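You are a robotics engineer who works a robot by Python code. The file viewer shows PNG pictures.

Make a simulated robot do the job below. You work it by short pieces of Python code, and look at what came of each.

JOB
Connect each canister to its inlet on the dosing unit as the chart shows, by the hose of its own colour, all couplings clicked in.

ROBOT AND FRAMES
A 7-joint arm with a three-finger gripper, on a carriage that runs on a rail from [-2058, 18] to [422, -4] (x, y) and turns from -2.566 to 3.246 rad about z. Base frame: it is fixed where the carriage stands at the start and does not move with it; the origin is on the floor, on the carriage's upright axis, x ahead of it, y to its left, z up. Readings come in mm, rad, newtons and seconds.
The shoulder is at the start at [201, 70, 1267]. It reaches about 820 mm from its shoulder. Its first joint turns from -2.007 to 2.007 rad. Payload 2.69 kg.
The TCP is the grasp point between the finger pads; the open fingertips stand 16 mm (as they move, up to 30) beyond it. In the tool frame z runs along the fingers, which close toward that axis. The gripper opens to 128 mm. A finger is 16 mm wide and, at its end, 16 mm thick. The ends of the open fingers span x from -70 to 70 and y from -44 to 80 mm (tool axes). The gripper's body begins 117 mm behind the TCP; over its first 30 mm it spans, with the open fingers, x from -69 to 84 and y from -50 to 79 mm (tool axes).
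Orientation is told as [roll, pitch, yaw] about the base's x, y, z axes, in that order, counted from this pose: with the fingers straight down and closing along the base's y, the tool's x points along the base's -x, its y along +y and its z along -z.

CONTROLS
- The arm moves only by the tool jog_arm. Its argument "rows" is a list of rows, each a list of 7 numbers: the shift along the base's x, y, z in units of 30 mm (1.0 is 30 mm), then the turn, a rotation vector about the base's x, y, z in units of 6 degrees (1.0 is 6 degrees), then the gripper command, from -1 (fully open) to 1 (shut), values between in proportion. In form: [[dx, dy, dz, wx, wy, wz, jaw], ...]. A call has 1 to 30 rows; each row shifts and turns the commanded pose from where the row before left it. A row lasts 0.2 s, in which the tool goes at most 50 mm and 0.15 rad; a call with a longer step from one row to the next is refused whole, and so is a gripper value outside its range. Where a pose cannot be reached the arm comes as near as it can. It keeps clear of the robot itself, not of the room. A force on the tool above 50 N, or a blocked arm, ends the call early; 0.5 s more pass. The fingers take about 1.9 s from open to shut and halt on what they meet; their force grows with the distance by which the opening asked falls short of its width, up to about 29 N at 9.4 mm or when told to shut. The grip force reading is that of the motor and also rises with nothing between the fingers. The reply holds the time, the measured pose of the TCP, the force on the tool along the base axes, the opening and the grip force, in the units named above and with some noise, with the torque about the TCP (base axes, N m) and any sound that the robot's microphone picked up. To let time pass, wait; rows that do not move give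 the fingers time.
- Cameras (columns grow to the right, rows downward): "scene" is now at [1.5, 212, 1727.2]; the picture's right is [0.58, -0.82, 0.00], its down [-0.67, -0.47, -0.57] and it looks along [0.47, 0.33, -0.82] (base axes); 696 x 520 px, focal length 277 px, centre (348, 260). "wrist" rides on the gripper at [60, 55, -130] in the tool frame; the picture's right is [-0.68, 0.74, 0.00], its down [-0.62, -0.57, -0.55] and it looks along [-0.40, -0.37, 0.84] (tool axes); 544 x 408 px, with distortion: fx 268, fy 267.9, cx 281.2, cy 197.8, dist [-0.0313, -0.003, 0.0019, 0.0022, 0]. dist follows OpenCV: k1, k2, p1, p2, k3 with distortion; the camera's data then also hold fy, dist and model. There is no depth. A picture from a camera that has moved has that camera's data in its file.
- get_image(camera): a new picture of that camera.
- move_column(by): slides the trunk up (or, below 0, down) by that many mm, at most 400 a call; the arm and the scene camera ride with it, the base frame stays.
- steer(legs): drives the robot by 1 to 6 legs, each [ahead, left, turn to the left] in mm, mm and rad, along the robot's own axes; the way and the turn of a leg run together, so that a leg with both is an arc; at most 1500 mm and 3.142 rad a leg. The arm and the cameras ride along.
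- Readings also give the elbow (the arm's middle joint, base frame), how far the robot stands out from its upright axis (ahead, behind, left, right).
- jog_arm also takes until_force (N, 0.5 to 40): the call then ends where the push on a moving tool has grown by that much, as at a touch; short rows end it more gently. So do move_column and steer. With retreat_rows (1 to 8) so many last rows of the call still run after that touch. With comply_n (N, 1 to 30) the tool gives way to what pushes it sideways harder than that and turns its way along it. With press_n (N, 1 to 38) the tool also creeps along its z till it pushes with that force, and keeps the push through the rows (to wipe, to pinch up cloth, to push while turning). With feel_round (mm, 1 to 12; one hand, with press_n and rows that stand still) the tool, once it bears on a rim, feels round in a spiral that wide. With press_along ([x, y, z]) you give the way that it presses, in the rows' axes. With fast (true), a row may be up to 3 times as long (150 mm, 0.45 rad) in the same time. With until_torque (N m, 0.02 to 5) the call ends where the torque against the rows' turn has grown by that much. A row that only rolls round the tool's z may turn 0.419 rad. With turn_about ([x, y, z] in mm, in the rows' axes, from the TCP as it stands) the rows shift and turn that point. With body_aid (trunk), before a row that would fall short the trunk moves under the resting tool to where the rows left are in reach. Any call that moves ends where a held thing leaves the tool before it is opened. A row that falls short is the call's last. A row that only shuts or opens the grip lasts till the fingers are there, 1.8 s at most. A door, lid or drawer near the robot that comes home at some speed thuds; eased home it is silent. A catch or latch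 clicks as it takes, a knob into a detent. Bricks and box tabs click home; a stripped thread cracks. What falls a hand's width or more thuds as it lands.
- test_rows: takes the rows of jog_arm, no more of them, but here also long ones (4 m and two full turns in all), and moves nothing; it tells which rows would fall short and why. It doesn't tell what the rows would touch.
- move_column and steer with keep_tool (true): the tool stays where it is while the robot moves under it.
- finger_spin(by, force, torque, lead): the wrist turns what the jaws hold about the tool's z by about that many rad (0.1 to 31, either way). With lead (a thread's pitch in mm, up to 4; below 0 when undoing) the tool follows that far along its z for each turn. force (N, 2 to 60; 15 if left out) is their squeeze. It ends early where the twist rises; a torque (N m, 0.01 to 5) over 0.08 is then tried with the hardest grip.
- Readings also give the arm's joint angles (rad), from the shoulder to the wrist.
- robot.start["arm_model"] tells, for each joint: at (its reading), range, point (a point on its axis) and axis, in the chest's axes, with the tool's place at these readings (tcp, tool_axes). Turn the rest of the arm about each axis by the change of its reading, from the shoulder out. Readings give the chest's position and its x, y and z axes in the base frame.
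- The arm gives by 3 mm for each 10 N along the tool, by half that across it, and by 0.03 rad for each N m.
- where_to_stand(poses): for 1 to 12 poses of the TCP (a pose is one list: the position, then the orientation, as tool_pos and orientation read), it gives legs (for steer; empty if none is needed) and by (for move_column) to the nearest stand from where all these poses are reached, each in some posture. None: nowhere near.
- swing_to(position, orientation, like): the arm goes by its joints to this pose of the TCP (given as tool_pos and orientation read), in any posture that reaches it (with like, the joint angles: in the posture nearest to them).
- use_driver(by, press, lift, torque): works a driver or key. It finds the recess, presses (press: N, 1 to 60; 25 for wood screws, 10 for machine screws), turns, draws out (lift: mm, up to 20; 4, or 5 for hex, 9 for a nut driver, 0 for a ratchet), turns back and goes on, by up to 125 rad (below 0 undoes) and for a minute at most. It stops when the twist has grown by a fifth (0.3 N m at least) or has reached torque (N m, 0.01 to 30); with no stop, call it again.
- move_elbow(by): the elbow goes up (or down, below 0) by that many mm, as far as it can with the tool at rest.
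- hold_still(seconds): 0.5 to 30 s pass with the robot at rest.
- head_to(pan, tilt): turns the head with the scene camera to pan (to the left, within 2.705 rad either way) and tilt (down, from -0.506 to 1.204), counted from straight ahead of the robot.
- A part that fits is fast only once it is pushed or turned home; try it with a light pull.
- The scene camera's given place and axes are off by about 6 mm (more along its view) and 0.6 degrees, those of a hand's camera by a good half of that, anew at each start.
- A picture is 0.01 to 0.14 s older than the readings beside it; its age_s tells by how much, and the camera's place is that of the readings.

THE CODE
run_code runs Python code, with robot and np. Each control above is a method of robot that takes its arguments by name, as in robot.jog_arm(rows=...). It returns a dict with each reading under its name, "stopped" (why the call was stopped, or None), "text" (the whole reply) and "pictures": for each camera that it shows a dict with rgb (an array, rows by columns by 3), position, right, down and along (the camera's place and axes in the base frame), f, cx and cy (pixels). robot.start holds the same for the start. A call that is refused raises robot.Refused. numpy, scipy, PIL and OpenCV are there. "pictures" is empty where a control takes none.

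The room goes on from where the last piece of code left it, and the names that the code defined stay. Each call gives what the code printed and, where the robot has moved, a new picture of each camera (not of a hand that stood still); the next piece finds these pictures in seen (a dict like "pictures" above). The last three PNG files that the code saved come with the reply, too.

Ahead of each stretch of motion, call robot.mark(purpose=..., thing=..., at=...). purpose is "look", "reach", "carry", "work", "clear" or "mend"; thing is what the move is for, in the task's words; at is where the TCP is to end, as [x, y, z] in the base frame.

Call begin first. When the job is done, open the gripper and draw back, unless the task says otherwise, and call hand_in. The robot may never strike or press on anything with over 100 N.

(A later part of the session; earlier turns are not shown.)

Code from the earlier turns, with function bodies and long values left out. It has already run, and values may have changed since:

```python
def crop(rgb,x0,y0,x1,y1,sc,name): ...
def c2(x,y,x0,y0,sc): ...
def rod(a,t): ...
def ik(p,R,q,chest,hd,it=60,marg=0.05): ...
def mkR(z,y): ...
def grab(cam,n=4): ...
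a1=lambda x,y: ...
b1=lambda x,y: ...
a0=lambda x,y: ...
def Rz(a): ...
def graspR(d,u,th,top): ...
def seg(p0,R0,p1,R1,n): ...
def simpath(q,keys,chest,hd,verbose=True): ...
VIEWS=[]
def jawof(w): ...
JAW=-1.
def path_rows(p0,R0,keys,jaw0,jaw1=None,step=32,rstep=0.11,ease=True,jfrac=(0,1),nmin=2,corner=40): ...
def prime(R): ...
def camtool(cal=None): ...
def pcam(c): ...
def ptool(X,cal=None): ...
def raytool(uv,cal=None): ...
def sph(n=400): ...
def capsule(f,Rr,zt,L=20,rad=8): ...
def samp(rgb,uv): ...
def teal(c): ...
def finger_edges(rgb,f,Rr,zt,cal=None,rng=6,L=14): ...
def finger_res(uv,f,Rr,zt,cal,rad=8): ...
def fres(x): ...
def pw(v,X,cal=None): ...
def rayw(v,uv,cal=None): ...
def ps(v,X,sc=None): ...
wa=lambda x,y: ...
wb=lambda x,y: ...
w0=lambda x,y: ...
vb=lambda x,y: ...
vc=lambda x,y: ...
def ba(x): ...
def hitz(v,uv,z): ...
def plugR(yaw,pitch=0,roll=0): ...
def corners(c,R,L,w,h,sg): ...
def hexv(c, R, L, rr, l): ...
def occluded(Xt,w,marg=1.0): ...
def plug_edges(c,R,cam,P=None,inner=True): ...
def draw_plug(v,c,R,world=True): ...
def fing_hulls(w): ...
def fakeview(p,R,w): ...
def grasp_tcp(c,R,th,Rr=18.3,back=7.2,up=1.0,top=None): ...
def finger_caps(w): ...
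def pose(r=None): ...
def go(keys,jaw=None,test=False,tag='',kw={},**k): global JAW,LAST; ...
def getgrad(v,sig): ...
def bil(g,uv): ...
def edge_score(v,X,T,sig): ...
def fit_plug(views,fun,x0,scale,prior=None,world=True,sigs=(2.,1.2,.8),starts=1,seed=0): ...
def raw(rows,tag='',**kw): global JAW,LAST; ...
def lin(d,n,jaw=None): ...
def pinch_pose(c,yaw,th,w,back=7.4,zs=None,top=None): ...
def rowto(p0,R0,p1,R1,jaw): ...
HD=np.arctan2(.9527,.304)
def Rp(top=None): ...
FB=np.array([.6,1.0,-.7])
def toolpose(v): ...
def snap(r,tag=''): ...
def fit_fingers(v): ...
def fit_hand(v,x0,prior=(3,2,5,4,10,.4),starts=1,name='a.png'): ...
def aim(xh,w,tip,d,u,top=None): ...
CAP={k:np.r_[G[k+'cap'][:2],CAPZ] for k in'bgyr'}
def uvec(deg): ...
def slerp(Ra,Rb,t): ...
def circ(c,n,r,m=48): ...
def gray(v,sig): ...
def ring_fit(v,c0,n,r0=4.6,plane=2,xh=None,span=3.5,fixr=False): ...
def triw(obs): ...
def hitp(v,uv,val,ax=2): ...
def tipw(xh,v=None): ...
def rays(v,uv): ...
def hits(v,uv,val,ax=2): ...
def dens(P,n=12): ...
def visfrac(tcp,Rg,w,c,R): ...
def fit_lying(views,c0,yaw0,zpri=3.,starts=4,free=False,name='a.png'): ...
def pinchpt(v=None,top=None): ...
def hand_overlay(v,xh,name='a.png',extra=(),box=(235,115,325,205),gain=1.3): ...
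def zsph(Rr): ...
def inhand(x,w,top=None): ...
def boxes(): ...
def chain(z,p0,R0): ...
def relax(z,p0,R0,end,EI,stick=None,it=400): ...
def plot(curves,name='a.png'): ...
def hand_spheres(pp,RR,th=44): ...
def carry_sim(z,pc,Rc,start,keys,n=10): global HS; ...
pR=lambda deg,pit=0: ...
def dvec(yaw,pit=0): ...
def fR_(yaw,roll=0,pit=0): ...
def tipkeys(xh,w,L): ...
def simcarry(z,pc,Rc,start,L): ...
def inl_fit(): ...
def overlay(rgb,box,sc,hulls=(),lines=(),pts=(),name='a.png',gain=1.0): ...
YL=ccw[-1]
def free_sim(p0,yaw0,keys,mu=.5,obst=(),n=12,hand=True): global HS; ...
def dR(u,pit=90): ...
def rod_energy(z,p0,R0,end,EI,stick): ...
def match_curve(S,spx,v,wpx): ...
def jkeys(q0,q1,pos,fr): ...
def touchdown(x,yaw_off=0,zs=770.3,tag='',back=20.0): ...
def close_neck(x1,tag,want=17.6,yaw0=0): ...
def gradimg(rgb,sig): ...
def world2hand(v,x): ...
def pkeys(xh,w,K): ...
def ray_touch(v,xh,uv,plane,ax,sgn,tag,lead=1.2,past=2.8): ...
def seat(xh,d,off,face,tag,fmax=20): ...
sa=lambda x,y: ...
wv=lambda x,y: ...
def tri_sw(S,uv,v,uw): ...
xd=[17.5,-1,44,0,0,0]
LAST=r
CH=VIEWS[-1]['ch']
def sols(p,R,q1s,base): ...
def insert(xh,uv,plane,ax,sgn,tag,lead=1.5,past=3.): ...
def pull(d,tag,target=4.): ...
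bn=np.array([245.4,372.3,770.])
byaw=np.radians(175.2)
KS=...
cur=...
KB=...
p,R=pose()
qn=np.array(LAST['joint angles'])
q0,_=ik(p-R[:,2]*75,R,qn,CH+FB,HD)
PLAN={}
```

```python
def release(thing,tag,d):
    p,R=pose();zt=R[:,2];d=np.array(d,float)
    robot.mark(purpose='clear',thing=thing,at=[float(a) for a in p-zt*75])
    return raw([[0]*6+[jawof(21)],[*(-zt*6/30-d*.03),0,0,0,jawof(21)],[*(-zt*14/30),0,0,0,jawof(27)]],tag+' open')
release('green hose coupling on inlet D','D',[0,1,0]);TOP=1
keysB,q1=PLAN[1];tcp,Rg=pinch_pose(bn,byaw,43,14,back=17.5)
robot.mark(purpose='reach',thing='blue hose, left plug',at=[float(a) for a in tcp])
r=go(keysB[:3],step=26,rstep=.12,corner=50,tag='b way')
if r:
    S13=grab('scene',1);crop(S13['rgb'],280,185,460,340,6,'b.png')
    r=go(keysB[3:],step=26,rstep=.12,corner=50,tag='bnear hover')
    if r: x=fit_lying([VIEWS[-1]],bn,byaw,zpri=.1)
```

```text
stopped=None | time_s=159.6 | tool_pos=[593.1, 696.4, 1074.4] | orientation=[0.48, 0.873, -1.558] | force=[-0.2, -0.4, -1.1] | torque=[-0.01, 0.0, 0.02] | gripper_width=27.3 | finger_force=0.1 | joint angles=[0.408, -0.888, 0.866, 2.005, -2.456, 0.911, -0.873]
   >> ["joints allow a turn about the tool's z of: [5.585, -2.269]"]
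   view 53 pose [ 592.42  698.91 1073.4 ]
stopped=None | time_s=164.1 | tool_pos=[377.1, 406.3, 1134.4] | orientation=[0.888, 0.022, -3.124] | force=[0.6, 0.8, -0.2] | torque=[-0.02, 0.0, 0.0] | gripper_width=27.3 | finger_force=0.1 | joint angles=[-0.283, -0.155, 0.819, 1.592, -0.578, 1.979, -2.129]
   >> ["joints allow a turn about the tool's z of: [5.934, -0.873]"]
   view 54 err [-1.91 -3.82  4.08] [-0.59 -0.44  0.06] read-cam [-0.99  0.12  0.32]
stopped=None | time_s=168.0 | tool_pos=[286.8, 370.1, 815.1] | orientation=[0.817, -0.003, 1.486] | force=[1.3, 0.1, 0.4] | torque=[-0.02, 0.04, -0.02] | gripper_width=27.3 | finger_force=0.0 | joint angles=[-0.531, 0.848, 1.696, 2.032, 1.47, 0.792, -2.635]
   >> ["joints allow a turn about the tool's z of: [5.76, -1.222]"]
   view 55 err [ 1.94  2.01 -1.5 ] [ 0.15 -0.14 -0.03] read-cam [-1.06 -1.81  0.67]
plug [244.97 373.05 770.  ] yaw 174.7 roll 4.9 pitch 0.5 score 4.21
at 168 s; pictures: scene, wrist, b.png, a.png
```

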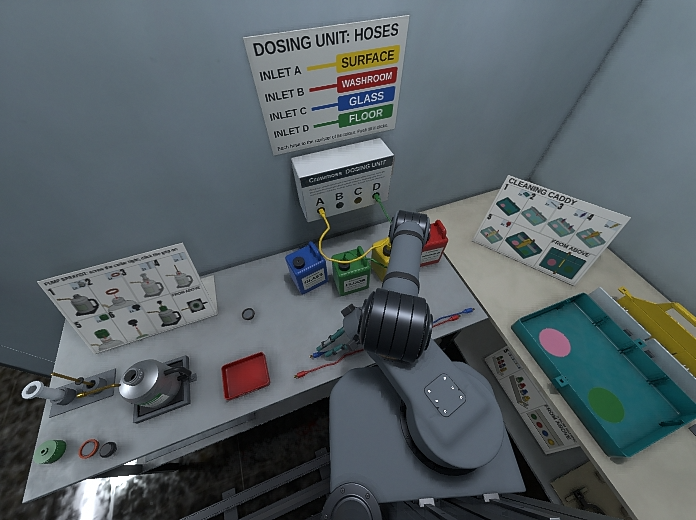

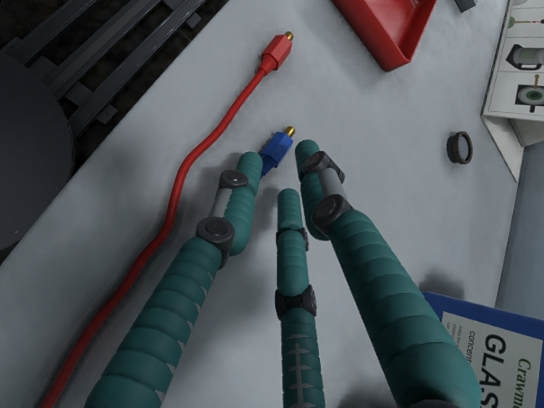

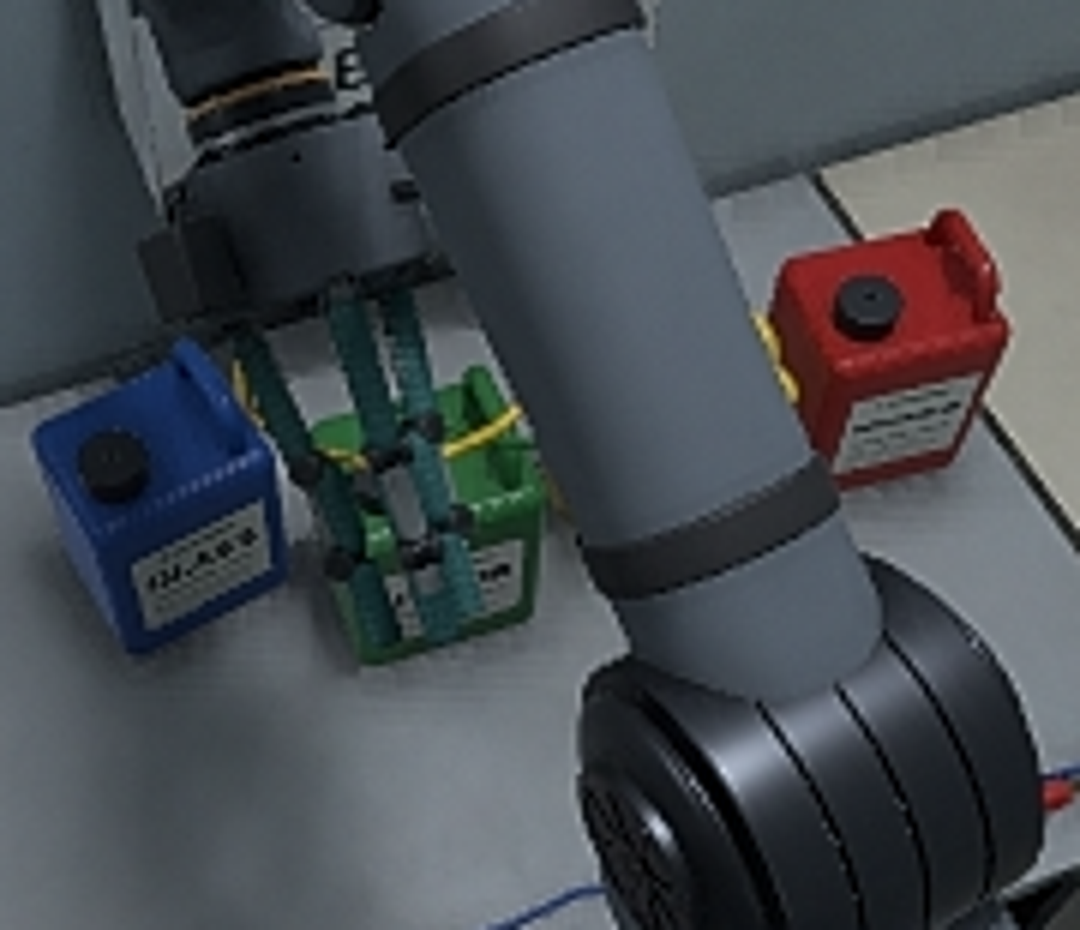

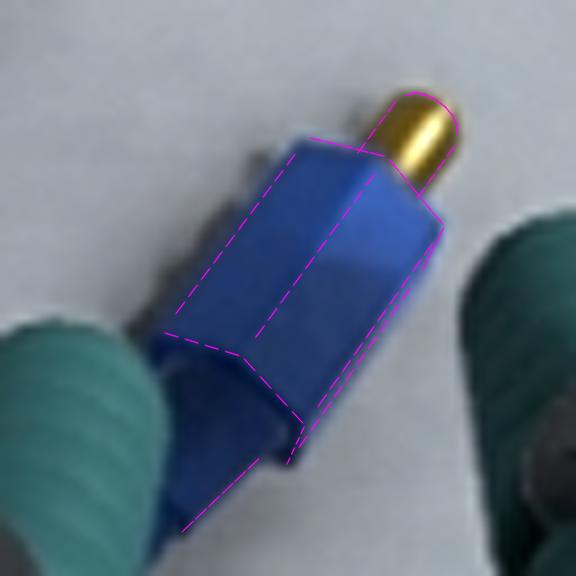

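```python
def pick(x,tag,zs=770.5):
    x1=touchdown(x,zs=zs,tag=tag+' touch',back=19.3)
    e=(x1[:3]-pinchpt())@plugR(x1[3])
    if LAST['stopped'] and abs(e[0]-20)<3.5 and abs(e[1])<2.5 and abs(pinchpt()[2]-770.5)<3.2:
        return close_neck(x1,tag+' pinched',want=17.8)
    print('NOT CLOSED');return None
xh=pick(x,'bnear')
```

```text
stopped=stopped in row 9: the force on the tool changed by as much as was asked; the commanded pose now lies on the row's line, as far along as the tool got | time_s=170.2 | tool_pos=[273.3, 368.8, 793.7] | orientation=[0.816, -0.003, 1.477] | force=[-0.5, 0.8, 1.0] | torque=[0.02, 0.01, 0.02] | gripper_width=27.3 | finger_force=0.1 | joint angles=[-0.572, 0.855, 1.77, 1.962, 1.499, 0.82, -2.644]
   >> ["joints allow a turn about the tool's z of: [5.76, -1.222]", "stopped in row 9: the force on the tool changed by as much as was asked; the commanded pose now lies on the row's line, as far along as the tool got"]
   view 56 pose [272.79 370.04 794.13]
pinch [264.26 370.88 771.25]
plug [245.27 372.41 771.2 ] yaw 175.3 roll 4.3 pitch 0.5 score 3.97
back,lat [19.05  0.04 -0.05]
stopped=None | time_s=176.3 | tool_pos=[273.2, 369.3, 791.8] | orientation=[0.816, -0.003, 1.477] | force=[0.1, -0.1, 0.1] | torque=[0.0, 0.01, -0.04] | gripper_width=12.9 | finger_force=28.9 | joint angles=[-0.571, 0.853, 1.775, 1.955, 1.497, 0.819, -2.642]
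   >> ['mean force: [-0.06, -0.49, -0.29]', "joints allow a turn about the tool's z of: [5.76, -1.222]"]
   view 57 pose [272.79 369.81 792.48]
hand fit back,h,theta,yaw,roll,lat [17.66 -1.84 41.19 -0.41  1.86  0.26] score 4.05 tip(tool) [-0.04 19.15 53.24]
at 176 s; pictures: scene, wrist, a.png
```

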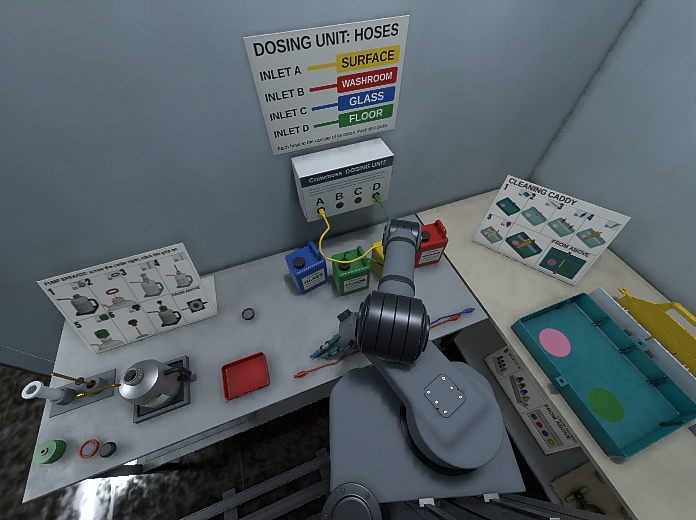

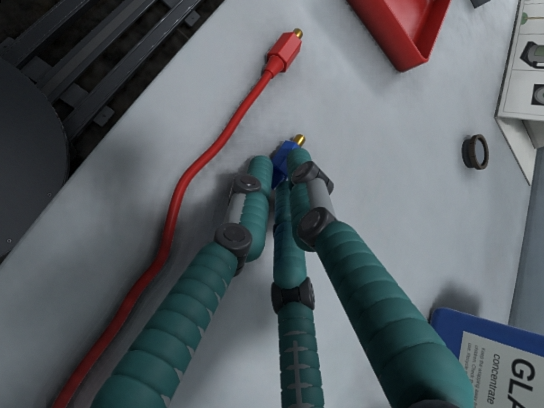

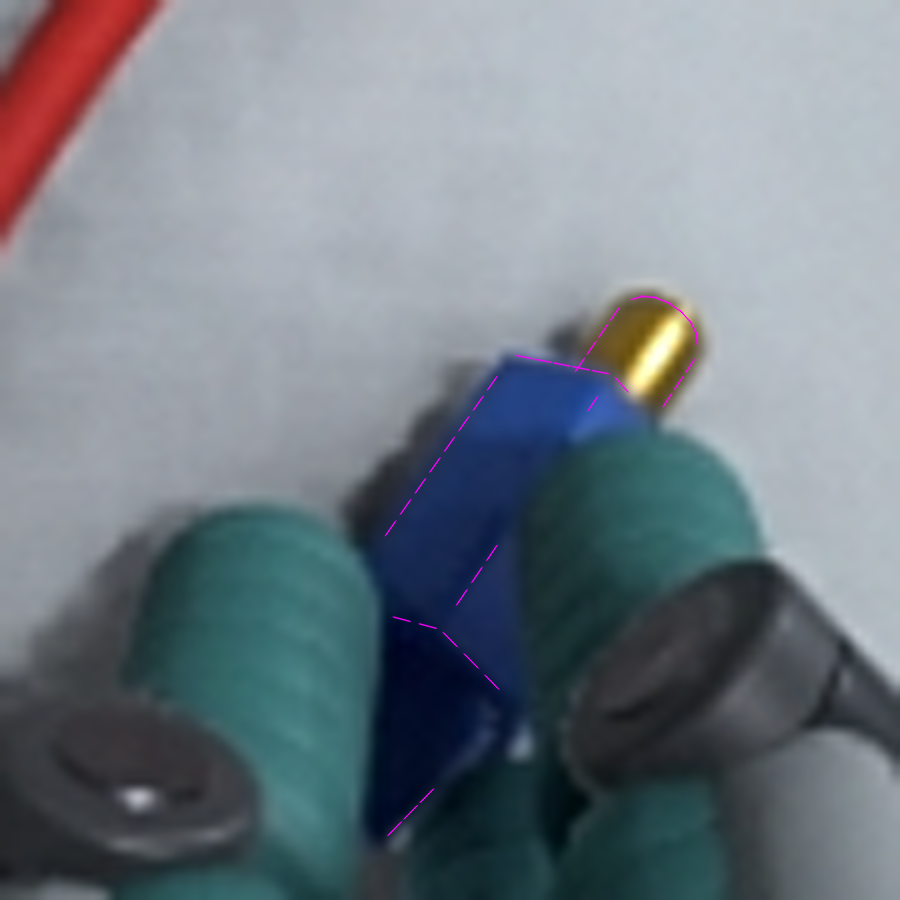

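```python
w=VIEWS[-1]['w'];xh=np.array([17.7,-1.6,41.6,-.3,0,.2])
keys=pkeys(xh,w,KB)
robot.mark(purpose='carry',thing='blue hose, left plug to the blue canister',at=[float(a) for a in keys[-1][0]])
r=go(keys[:3],step=24,rstep=.1,corner=60,tag='b high')
S14=grab('scene',1);crop(S14['rgb'],280,215,480,385,5.5,'b.png')
xh2=fit_hand(VIEWS[-1],xh,prior=(.6,.6,4,4,10,.4),name=None)
```

```text
stopped=None | time_s=181.4 | tool_pos=[232.9, 584.5, 1213.9] | orientation=[-0.062, 0.001, 1.042] | force=[-0.2, -0.5, -0.9] | torque=[0.02, 0.05, 0.0] | gripper_width=12.5 | finger_force=29.3 | joint angles=[-0.728, 0.084, 0.576, 1.215, -0.548, 1.677, 0.361]
   >> ["joints allow a turn about the tool's z of: [3.491, -3.491]"]
   view 58 err [-1.01  0.17  0.22] [ 0.13 -0.07 -0.32] read-cam [-0.27 -2.78 -0.36]
hand fit back,h,theta,yaw,roll,lat [17.93 -1.65 43.84 -0.46  1.21  0.46] score 4.47 tip(tool) [ 0.12 21.05 52.02]
at 181 s; pictures: scene, wrist, b.png
```

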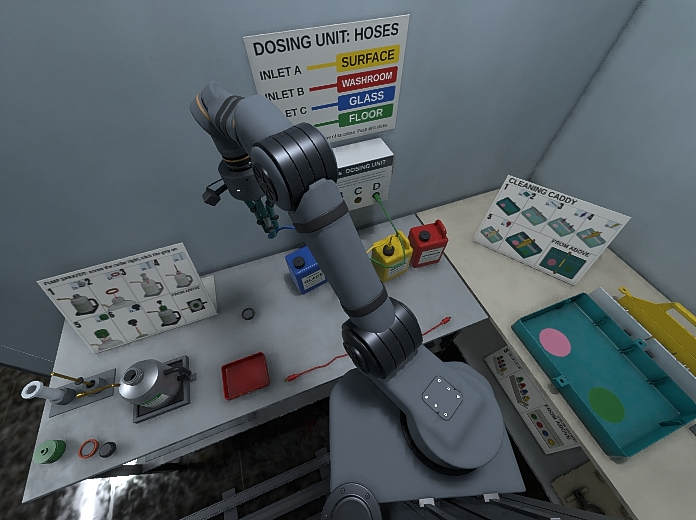

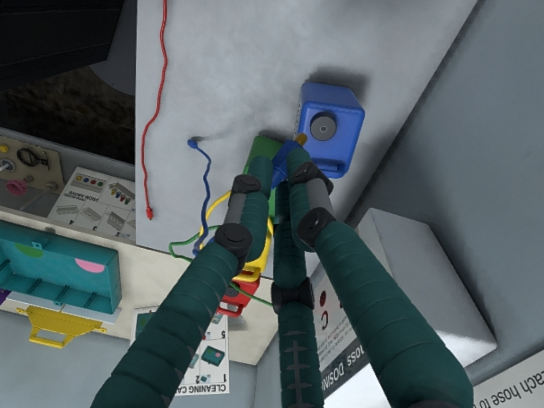

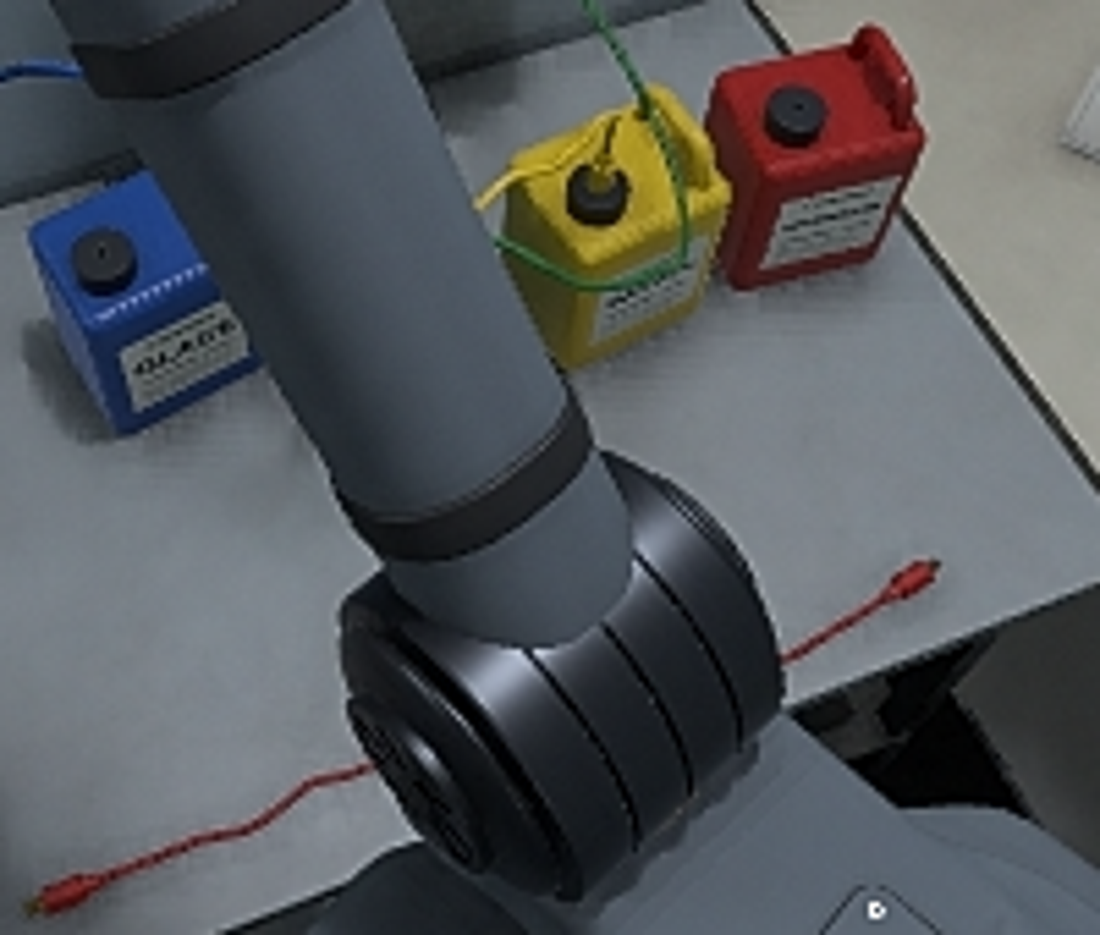

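```python
v=VIEWS[-1];crop(v['rgb'],160,105,345,275,6,'a.png')
print('free',hitp(v,(193,143),772),hitp(v,(193,143),790),'red far',hitp(v,(150,213),770))
uBc,cBc,_=ring_fit(v,CAP['b'],[0,0,1],r0=5.,span=5)
```

```text
free [463.68 418.52 772.  ] [453.77 423.16 790.  ] red far [723.27 321.93 770.  ]
ring [281.89 657.42 936.5 ] r 5.05 score 4.2 vis 1.00
at 181 s; pictures: a.png
```

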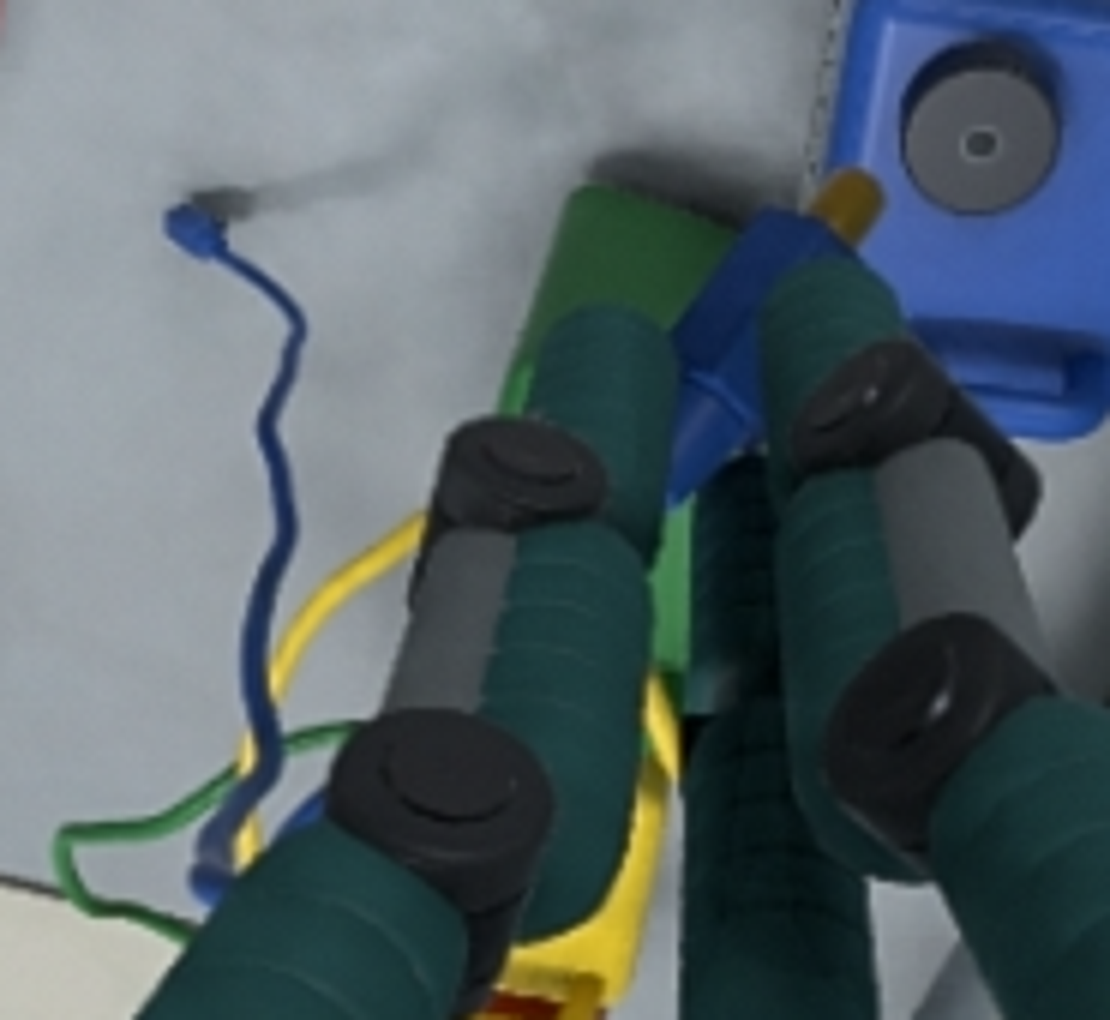

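```python
cur=[];K0=KB[:3]
KS={'s':K0+[((150,440,1120),dR(150,50)),((150,440,1000),dR(140,55)),((240,590,985),dR(160,76)),((282,654,970),dR(203)),((282,654,927),dR(203))],
 't':K0+[((130,440,1110),dR(150,45)),((80,420,990),dR(145,40)),((215,590,985),dR(150,68)),((282,654,970),dR(203)),((282,654,927),dR(203))]}
for (name,K),col in zip(KS.items(),[(0,150,0),(0,0,255),(255,0,0)]):
    for mu in(.17,.25):
        print(name,mu,end='');o,zg=free_sim(bn,byaw,K,mu=mu,n=22);cur+=[(o[-1],col,2 if mu<.2 else 1)]+([(o[5],col,1)] if mu<.2 else [])
plot(cur+[(YL,(230,180,0),2)])
for K in KS.values(): simpath(np.array(LAST['joint angles']),[('c',a,b) for a,b in pkeys(xh2,12.5,K[3:-1])],CH+FB,HD)
```

```text
s 0.17  free plug [651. 418. 764.] yaw -33 pitch 9 wrist [451. 546. 974.]
s 0.25  free plug [637. 406. 764.] yaw -35 pitch 7 wrist [442. 542. 974.]
t 0.17  free plug [640. 402. 764.] yaw -35 pitch 9 wrist [446. 539. 974.]
t 0.25  free plug [633. 400. 764.] yaw -36 pitch 7 wrist [440. 540. 974.]
  c          [-0.98  0.1   0.25  1.93 -0.36  1.2   0.78] err 0.000 rot 1 trav 2.4
  c          [-1.04  0.16  0.58  1.98 -0.28  0.84  1.09] err 0.000 rot 11 trav 1.3
  c          [-0.81  0.01  1.24  0.75 -0.94  1.89  0.31] err 0.000 rot 29 trav 4.7
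  c          [-0.8  -0.12  1.15  1.25 -1.22  1.32  0.36] err 0.000 rot 45 trav 1.7
  c          [-1.01  0.12  0.22  2.03 -0.26  1.03  0.8 ] err 0.000 rot 5 trav 2.9
  c          [-1.13  0.16  0.5   2.26  0.06  0.32  1.05] err 0.000 rot 7 trav 2.0
  c          [-0.8   0.04  1.15  0.88 -0.74  1.73  0.5 ] err 0.000 rot 28 trav 5.2
  c          [-0.8  -0.12  1.15  1.25 -1.22  1.32  0.36] err 0.000 rot 57 trav 1.9
at 181 s; pictures: a.png
```

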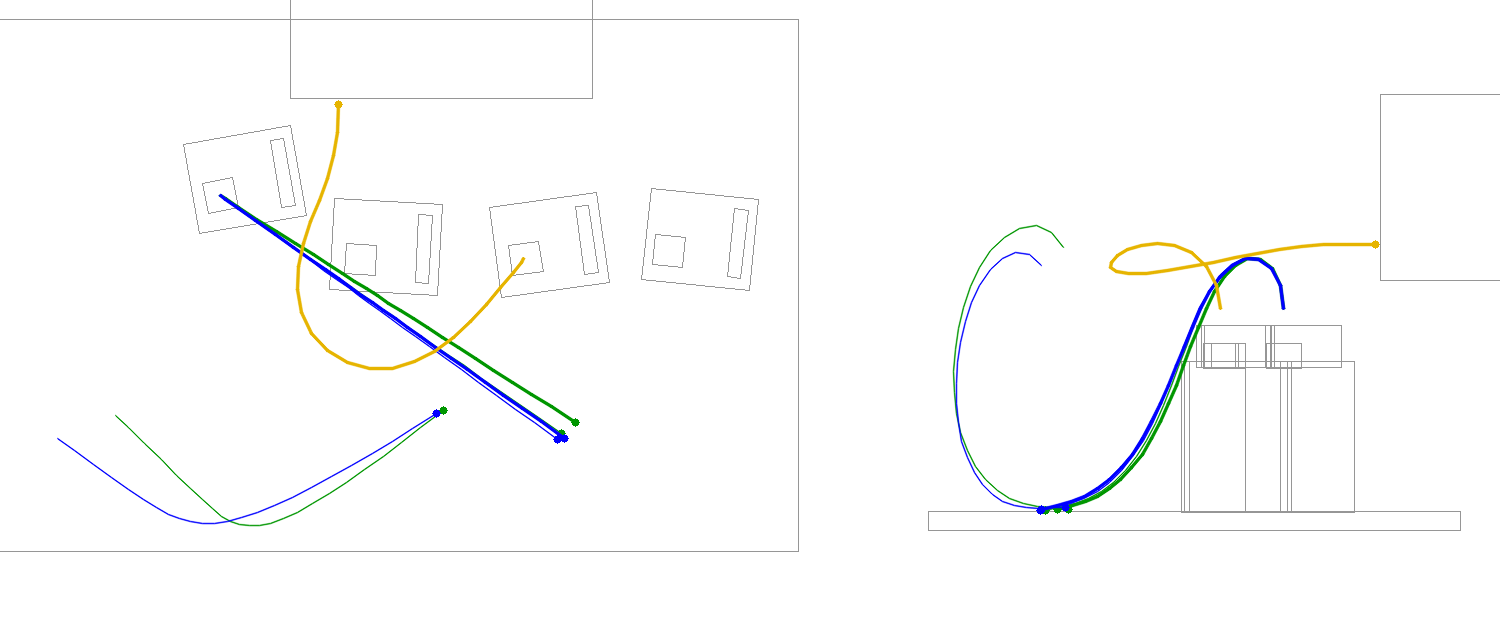

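```python
w=VIEWS[-1]['w'];CAP['b']=np.array([282.,655.5,936.5])
K=[((165,440,1120),dR(150,50)),((160,430,1010),dR(143,55)),((235,585,990),dR(160,74)),(CAP['b']+[0,0,40],dR(200))]
keys=pkeys(xh2,w,K)
r=go(keys,step=23,rstep=.1,corner=70,tag='bcap 40')
v=VIEWS[-1];xh3=fit_hand(v,xh2,prior=(.6,.6,4,4,10,.4),name=None);print(tipw(xh3))
uBc,cBc,_=ring_fit(v,CAP['b'],[0,0,1],r0=5.,span=6)
overlay(v['rgb'],(240,65,380,195),6,[],draw_plug(v,*inhand(xh3,v['w']),False)+[pw(v,circ(cBc,[0,0,1],5.)[0])],name='a.png',gain=1.4)
```

```text
stopped=None | time_s=190.0 | tool_pos=[263.2, 648.1, 1027.9] | orientation=[-0.763, 0.013, 1.919] | force=[-0.7, -0.1, -0.3] | torque=[-0.01, 0.04, 0.0] | gripper_width=12.5 | finger_force=28.9 | joint angles=[-0.81, -0.091, 1.189, 1.133, -1.21, 1.421, 0.284]
   >> ["joints allow a turn about the tool's z of: [3.316, -3.142]"]
   view 59 err [ 1.78  1.68 -0.56] [-0.28 -0.2  -0.03] read-cam [-0.8  -2.46 -0.14]
hand fit back,h,theta,yaw,roll,lat [17.17 -1.93 50.    0.27 -3.08  0.46] score 4.23 tip(tool) [ 0.66 23.5  48.58]
(array([280.24, 655.  , 976.77]), array([-0.09, -0.05, -0.99]))
ring [281.57 657.79 936.5 ] r 5.05 score 26.7 vis 1.00
at 190 s; pictures: scene, wrist, a.png
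```

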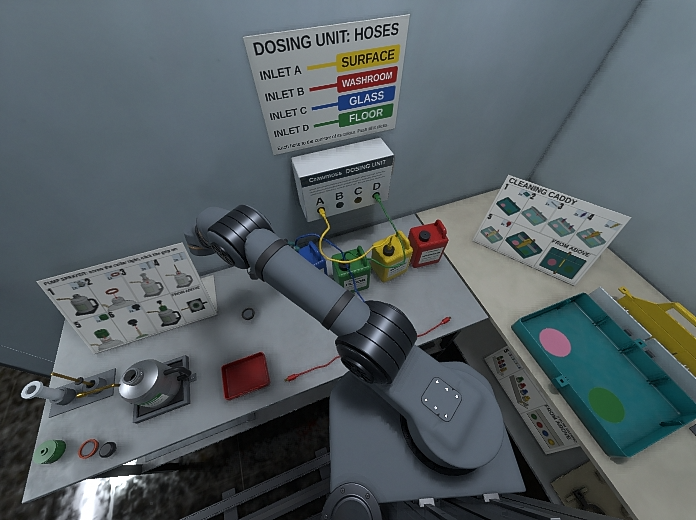

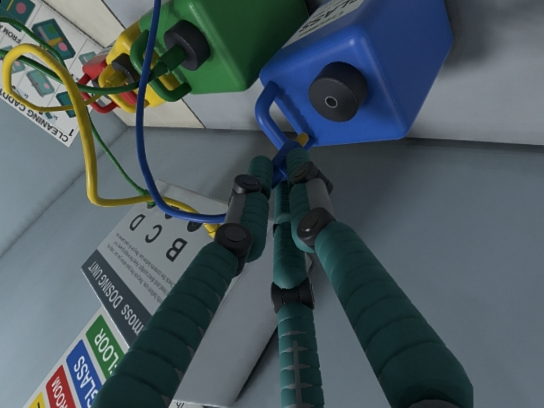

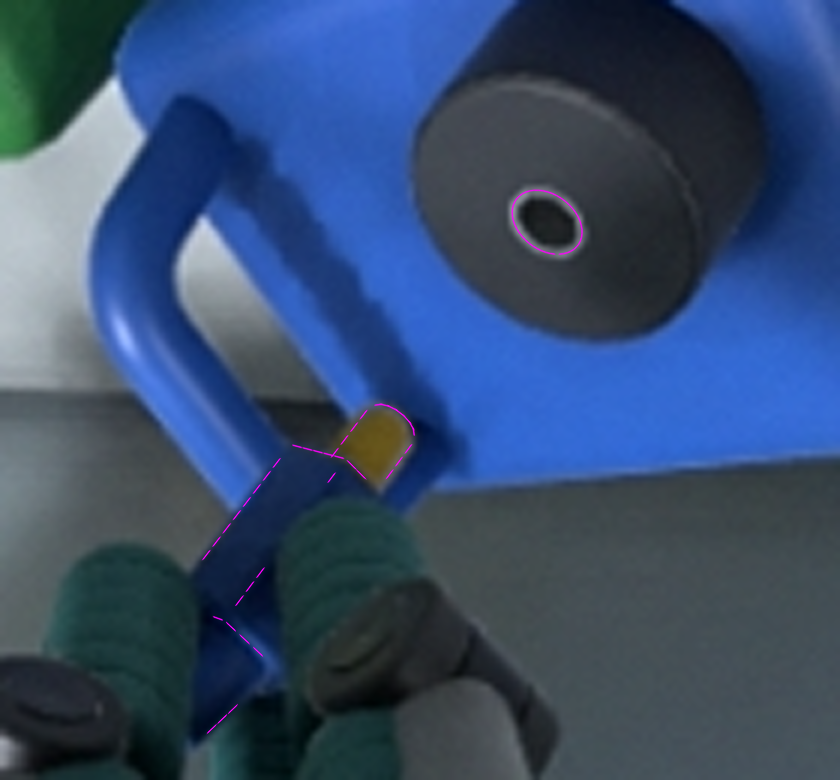

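```python
import inspect
print(TOP,JAW,len(VIEWS),xh3,cBc,w)
print(pose())
```

```text
1 1.0 60 [17.17 -1.93 50.    0.27 -3.08  0.46] [281.57 657.79 936.5 ] 12.5
(array([ 264.  ,  650.56, 1028.04]), array([[ 0.34, -0.67,  0.66],
       [-0.94, -0.25,  0.23],
       [ 0.01, -0.69, -0.72]]))
at 190 s; pictures: none, as the robot has not moved
```

```python
pt,Rt=aim(xh3,w,cBc+[0,0,9],[0,0,-1],uvec(200))
robot.mark(purpose='carry',thing='blue hose plug',at=[float(a) for a in pt])
r=go([(pt,Rt)],step=10,tag='bcap near')
v=VIEWS[-1]
xh4=fit_hand(v,xh3,prior=(.6,.6,4,4,10,.4),name='a.png')
print(tipw(xh4))
uBc2,cBc2,_=ring_fit(v,cBc,[0,0,1],r0=5.,xh=xh4,span=3,fixr=True)
t1=tipw(xh4)[0]
u=pw(v,t1)[0].astype(int);overlay(v['rgb'],(u[0]-30,u[1]-30,u[0]+30,u[1]+30),12,[],[pw(v,circ(cBc2,np.array([0,0,1.]),5.)[0]),pw(v,circ(t1,np.array([0,0,1.]),3.35)[0])],name='b.png',gain=2.0)
```

```text
stopped=None | time_s=191.6 | tool_pos=[258.6, 646.9, 995.9] | orientation=[-0.867, -0.005, 1.921] | force=[0.0, 0.3, 0.1] | torque=[-0.01, 0.03, -0.03] | gripper_width=12.5 | finger_force=29.2 | joint angles=[-0.845, -0.094, 1.346, 1.019, -1.314, 1.484, 0.36]
   >> ["joints allow a turn about the tool's z of: [2.618, -3.316]"]
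   view 60 err [-0.57 -1.16  1.03] [ 0.03  0.31 -0.09] read-cam [-1.47 -2.57  0.14]
hand fit back,h,theta,yaw,roll,lat [17.65 -1.81 46.08 -0.87  6.3   0.68] score 3.95 tip(tool) [ 0.05 21.94 50.83]
(array([283.1 , 658.12, 946.16]), array([ 0.05,  0.04, -1.  ]))
ring [282.01 658.44 936.5 ] r 5.09 score 14.6 vis 1.00
at 192 s; pictures: scene, wrist, a.png, b.png
```

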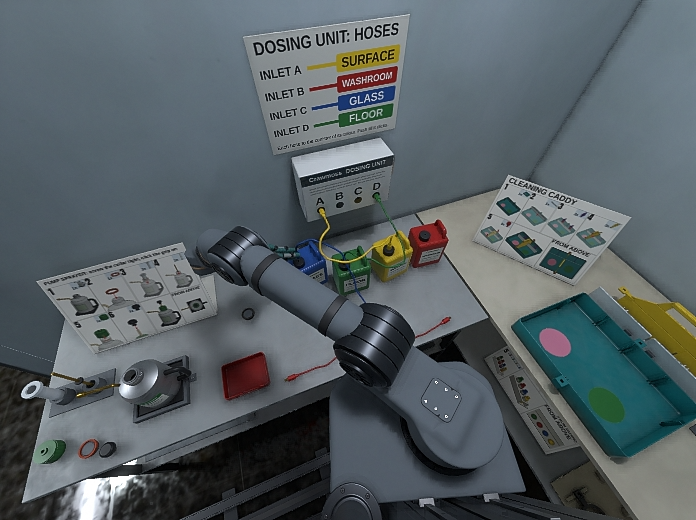

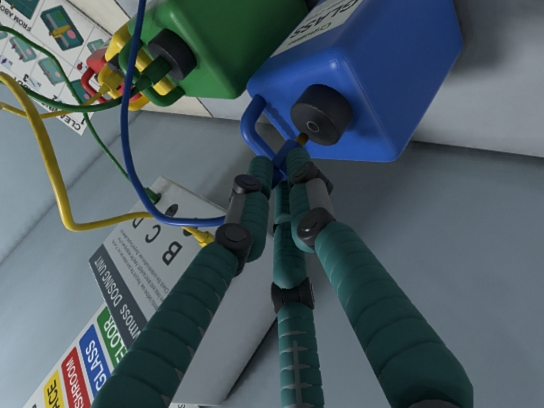

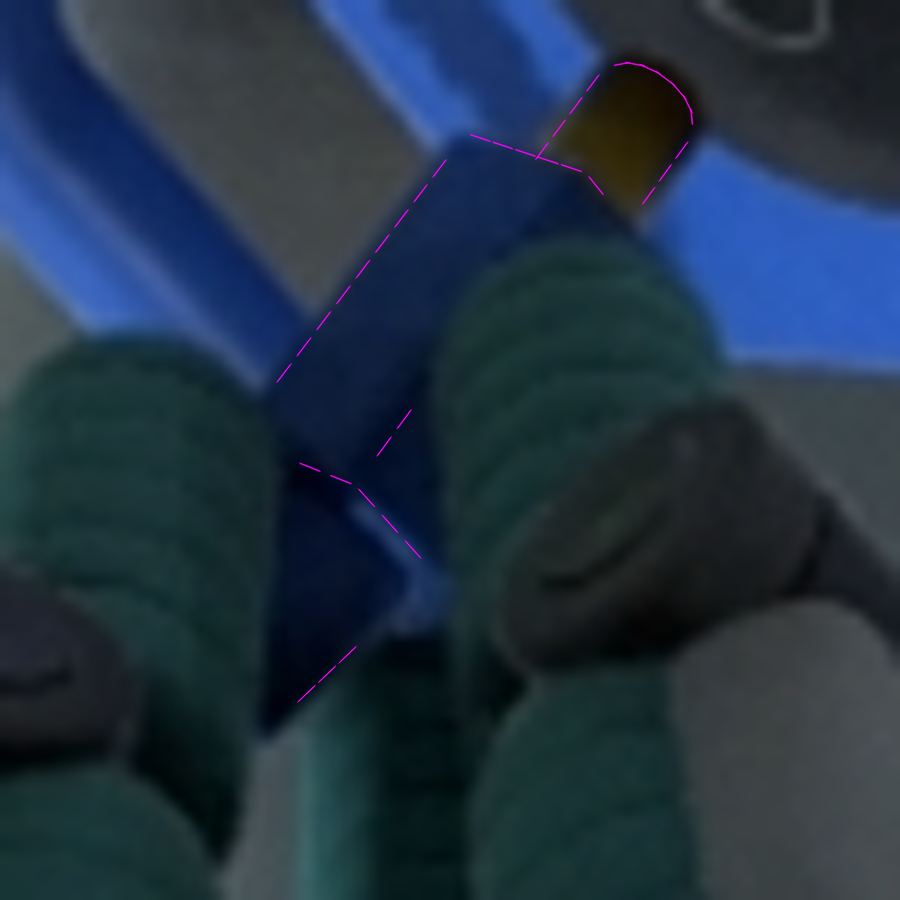

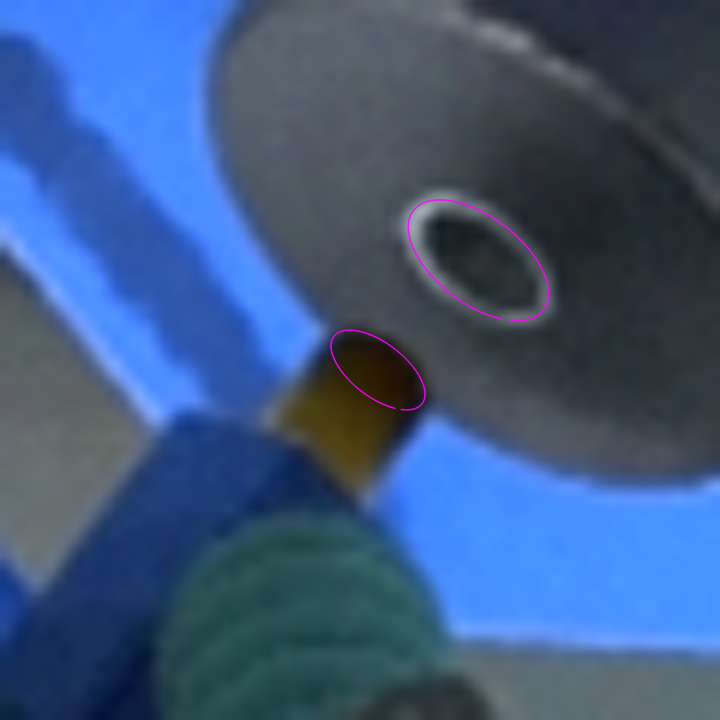

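```python
robot.mark(purpose='work',thing='blue hose plug into blue canister',at=[float(a) for a in pose()[0]+[0,0,-21]])
ok,c3=insert(xh4,uBc2,936.5,2,-1,'bcap')
print(ok,c3)
```

```text
tip [283.1  658.12 946.16] -> [280.11 656.8  938.  ] -> [285.82 661.72 933.5 ]
stopped=stopped in row 10: the force on the tool changed by as much as was asked; the commanded pose now lies on the row's line, as far along as the tool got | time_s=194.0 | tool_pos=[257.4, 647.3, 986.9] | orientation=[-0.867, -0.005, 1.921] | force=[-0.4, 1.0, 0.0] | torque=[0.02, 0.02, -0.01] | gripper_width=12.5 | finger_force=28.9 | joint angles=[-0.846, -0.094, 1.375, 0.991, -1.312, 1.484, 0.361]
   >> ["joints allow a turn about the tool's z of: [2.618, -3.316]", "stopped in row 10: the force on the tool changed by as much as was asked; the commanded pose now lies on the row's line, as far along as the tool got"]
   view 61 pose [259.21 649.13 986.98]
tip now [282.21 657.71 937.36]
ring [280.91 657.29 937.36] r 4.93 score 15.2 vis 0.67
offset [-1.3  -0.43  0.  ]
stopped=stopped in row 10: the force on the tool changed by as much as was asked; the commanded pose now lies on the row's line, as far along as the tool got | time_s=197.0 | tool_pos=[257.1, 646.9, 980.9] | orientation=[-0.871, -0.003, 1.918] | force=[-0.3, -1.5, 1.2] | torque=[-0.06, 0.01, -0.02] | gripper_width=12.5 | finger_force=28.7 | joint angles=[-0.852, -0.089, 1.405, 0.951, -1.316, 1.496, 0.349]
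   >> ["joints allow a turn about the tool's z of: [2.618, -3.316]", "stopped in row 10: the force on the tool changed by as much as was asked; the commanded pose now lies on the row's line, as far along as the tool got"]
   view 62 pose [257.5  649.78 980.85]
depth 6.0
stopped=stopped in row 12: the force on the tool changed by as much as was asked; the commanded pose now lies on the row's line, as far along as the tool got | time_s=200.0 | tool_pos=[257.4, 646.5, 974.8] | orientation=[-0.89, -0.01, 1.916] | force=[0.9, -0.9, 4.4] | torque=[0.05, -0.14, -0.05] | gripper_width=12.5 | finger_force=29.1 | joint angles=[-0.859, -0.087, 1.445, 0.908, -1.337, 1.522, 0.346]
   >> ["joints allow a turn about the tool's z of: [2.618, -3.316]", 'heard: snap', "stopped in row 12: the force on the tool changed by as much as was asked; the commanded pose now lies on the row's line, as far along as the tool got"]
   view 63 pose [258.06 647.15 973.57]
depth 12.8
snap True
stopped=None | time_s=201.1 | tool_pos=[257.4, 647.1, 975.2] | orientation=[-0.863, 0.003, 1.922] | force=[-0.2, -0.2, -7.7] | torque=[-0.08, 0.21, -0.03] | gripper_width=11.9 | finger_force=28.9 | joint angles=[-0.846, -0.096, 1.407, 0.965, -1.309, 1.48, 0.358]
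   >> ['mean force: [0.08, -0.36, -7.26]', "joints allow a turn about the tool's z of: [2.618, -3.316]"]
   view 64 pose [257.57 647.04 974.88]
(array([280.46, 655.3 , 925.14]), array([ 0.05,  0.03, -1.  ]))
True [280.91 657.29 937.36]
at 201 s; pictures: scene, wrist, b.png
```

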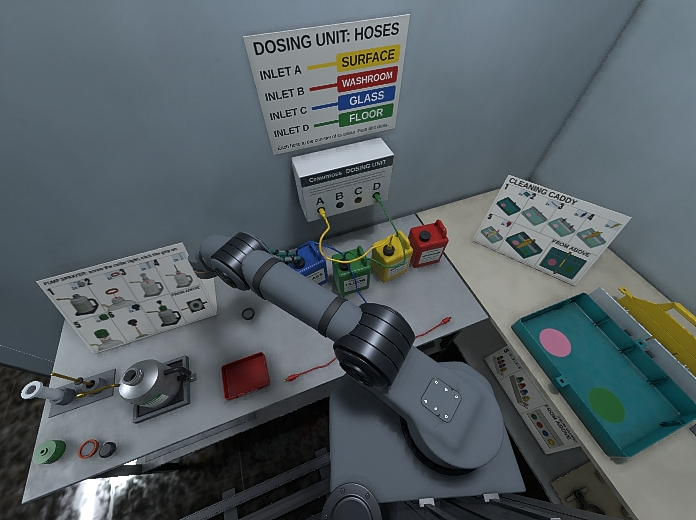

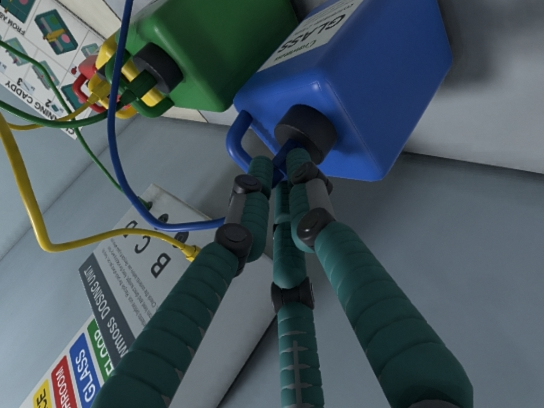

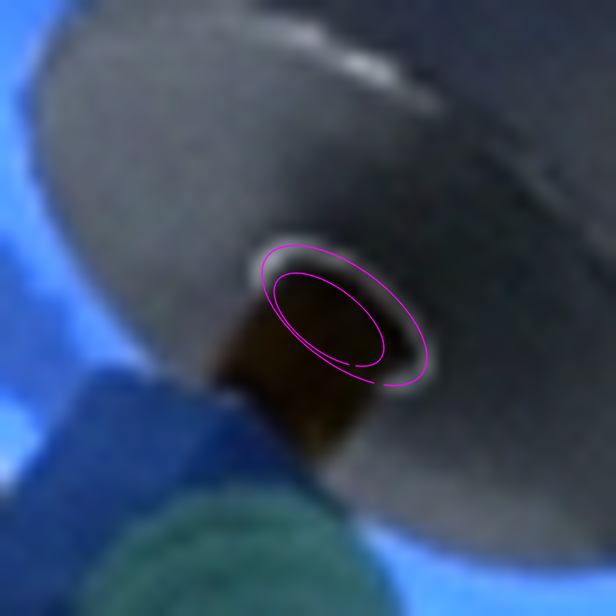

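```python
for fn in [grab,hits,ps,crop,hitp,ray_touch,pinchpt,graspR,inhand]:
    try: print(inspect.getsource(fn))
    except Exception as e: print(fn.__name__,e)
S=grab('scene',3)
crop(S['rgb'],(270,180,470,400),5,'a.png')
print(CH,HD,FB)
```

```text
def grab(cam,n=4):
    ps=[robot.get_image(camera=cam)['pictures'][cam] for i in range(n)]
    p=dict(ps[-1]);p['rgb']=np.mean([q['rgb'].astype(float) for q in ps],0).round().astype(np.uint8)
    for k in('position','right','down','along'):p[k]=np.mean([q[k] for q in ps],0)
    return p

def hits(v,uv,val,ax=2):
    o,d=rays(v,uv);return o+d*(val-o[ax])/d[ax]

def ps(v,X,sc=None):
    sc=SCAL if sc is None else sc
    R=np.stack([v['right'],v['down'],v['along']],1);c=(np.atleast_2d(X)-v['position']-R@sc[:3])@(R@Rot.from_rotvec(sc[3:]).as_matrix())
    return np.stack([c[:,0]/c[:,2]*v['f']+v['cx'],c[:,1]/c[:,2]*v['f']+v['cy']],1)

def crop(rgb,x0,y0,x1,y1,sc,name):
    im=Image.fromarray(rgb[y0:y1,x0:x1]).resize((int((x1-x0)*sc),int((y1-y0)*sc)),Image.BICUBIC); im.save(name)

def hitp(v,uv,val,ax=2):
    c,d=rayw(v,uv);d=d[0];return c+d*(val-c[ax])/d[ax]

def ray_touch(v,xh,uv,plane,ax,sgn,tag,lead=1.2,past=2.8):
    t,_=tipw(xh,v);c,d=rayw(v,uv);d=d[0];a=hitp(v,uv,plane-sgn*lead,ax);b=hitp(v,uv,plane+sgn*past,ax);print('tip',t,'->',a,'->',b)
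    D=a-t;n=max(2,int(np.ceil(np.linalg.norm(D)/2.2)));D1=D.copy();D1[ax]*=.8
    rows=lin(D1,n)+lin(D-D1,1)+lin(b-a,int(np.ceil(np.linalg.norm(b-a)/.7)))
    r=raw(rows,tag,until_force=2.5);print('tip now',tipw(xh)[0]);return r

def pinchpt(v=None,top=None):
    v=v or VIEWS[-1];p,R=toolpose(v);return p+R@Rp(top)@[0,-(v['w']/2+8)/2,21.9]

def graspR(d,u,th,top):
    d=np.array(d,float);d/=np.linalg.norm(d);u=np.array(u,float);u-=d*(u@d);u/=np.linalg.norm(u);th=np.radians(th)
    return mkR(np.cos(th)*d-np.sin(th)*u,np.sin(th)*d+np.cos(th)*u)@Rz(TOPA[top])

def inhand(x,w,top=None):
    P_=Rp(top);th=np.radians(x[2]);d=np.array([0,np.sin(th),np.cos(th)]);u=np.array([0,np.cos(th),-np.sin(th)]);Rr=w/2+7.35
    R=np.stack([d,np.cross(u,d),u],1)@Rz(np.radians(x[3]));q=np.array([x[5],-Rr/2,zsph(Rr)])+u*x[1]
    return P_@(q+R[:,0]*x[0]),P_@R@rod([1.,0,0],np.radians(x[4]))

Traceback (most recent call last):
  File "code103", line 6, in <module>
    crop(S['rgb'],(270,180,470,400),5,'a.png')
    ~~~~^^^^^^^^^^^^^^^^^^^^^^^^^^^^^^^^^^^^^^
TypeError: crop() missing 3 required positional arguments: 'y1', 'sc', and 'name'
at 203 s; pictures: none, as the robot has not moved
```

```python
crop(S['rgb'],270,180,470,400,5,'a.png')
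print(CH,HD,FB)
```

```text
[ 400.1   -3.1 1288. ] 1.2619162548833378 [ 0.6  1.  -0.7]
at 203 s; pictures: a.png
```

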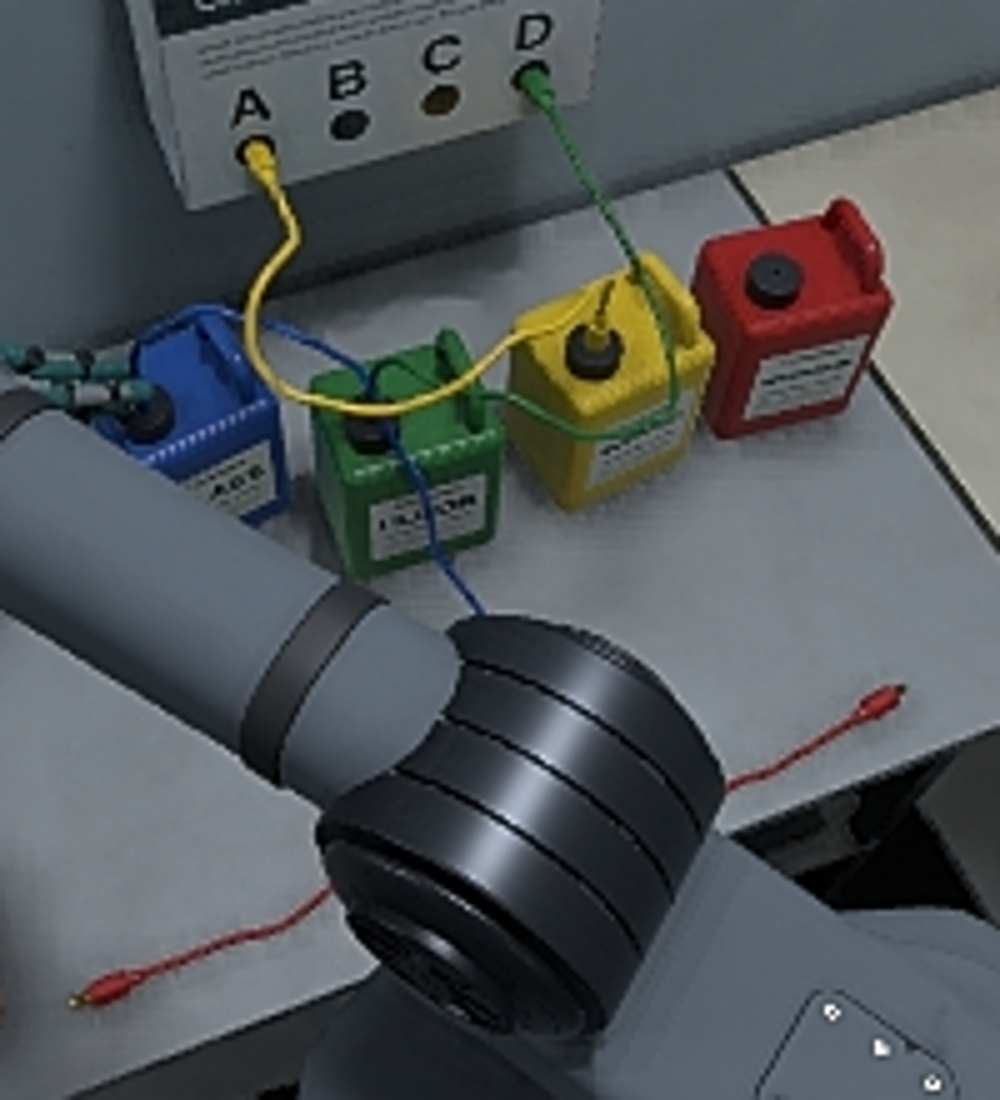

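```python
for a in [(483,615),(440,560),(430,500)]:
    uv=c2(*a,270,180,5)
    print(uv,[hits(S,uv,z).round() for z in (766,800,850,900)])
for a in [(900,690),(880,703),(850,718),(780,770),(730,788),(75,1000),(110,987),(140,972),(270,930),(330,890)]:
    uv=c2(*a,270,180,5)
    print(uv,hits(S,uv,769).round())
print(S['position'])
```

```text
(366.2, 302.6) [array([483., 494., 766.]), array([475., 479., 800.]), array([463., 457., 850.]), array([451., 435., 900.])]
(357.6, 291.6) [array([470., 551., 766.]), array([462., 534., 800.]), array([451., 509., 850.]), array([440., 483., 900.])]
(355.6, 279.6) [array([483., 606., 766.]), array([475., 586., 800.]), array([463., 558., 850.]), array([451., 530., 900.])]
(449.6, 317.6) [745. 325. 769.]
(445.6, 320.2) [726. 321. 769.]
(439.6, 323.2) [699. 319. 769.]
(425.6, 333.6) [632. 303. 769.]
(415.6, 337.2) [592. 304. 769.]
(284.6, 379.6) [123. 333. 769.]
(291.6, 377.0) [147. 333. 769.]
(297.6, 374.0) [168. 335. 769.]
(323.6, 365.6) [256. 329. 769.]
(335.6, 357.6) [303. 340. 769.]
[ 248.8   62.9 1729.8]
at 203 s; pictures: none, as the robot has not moved
```

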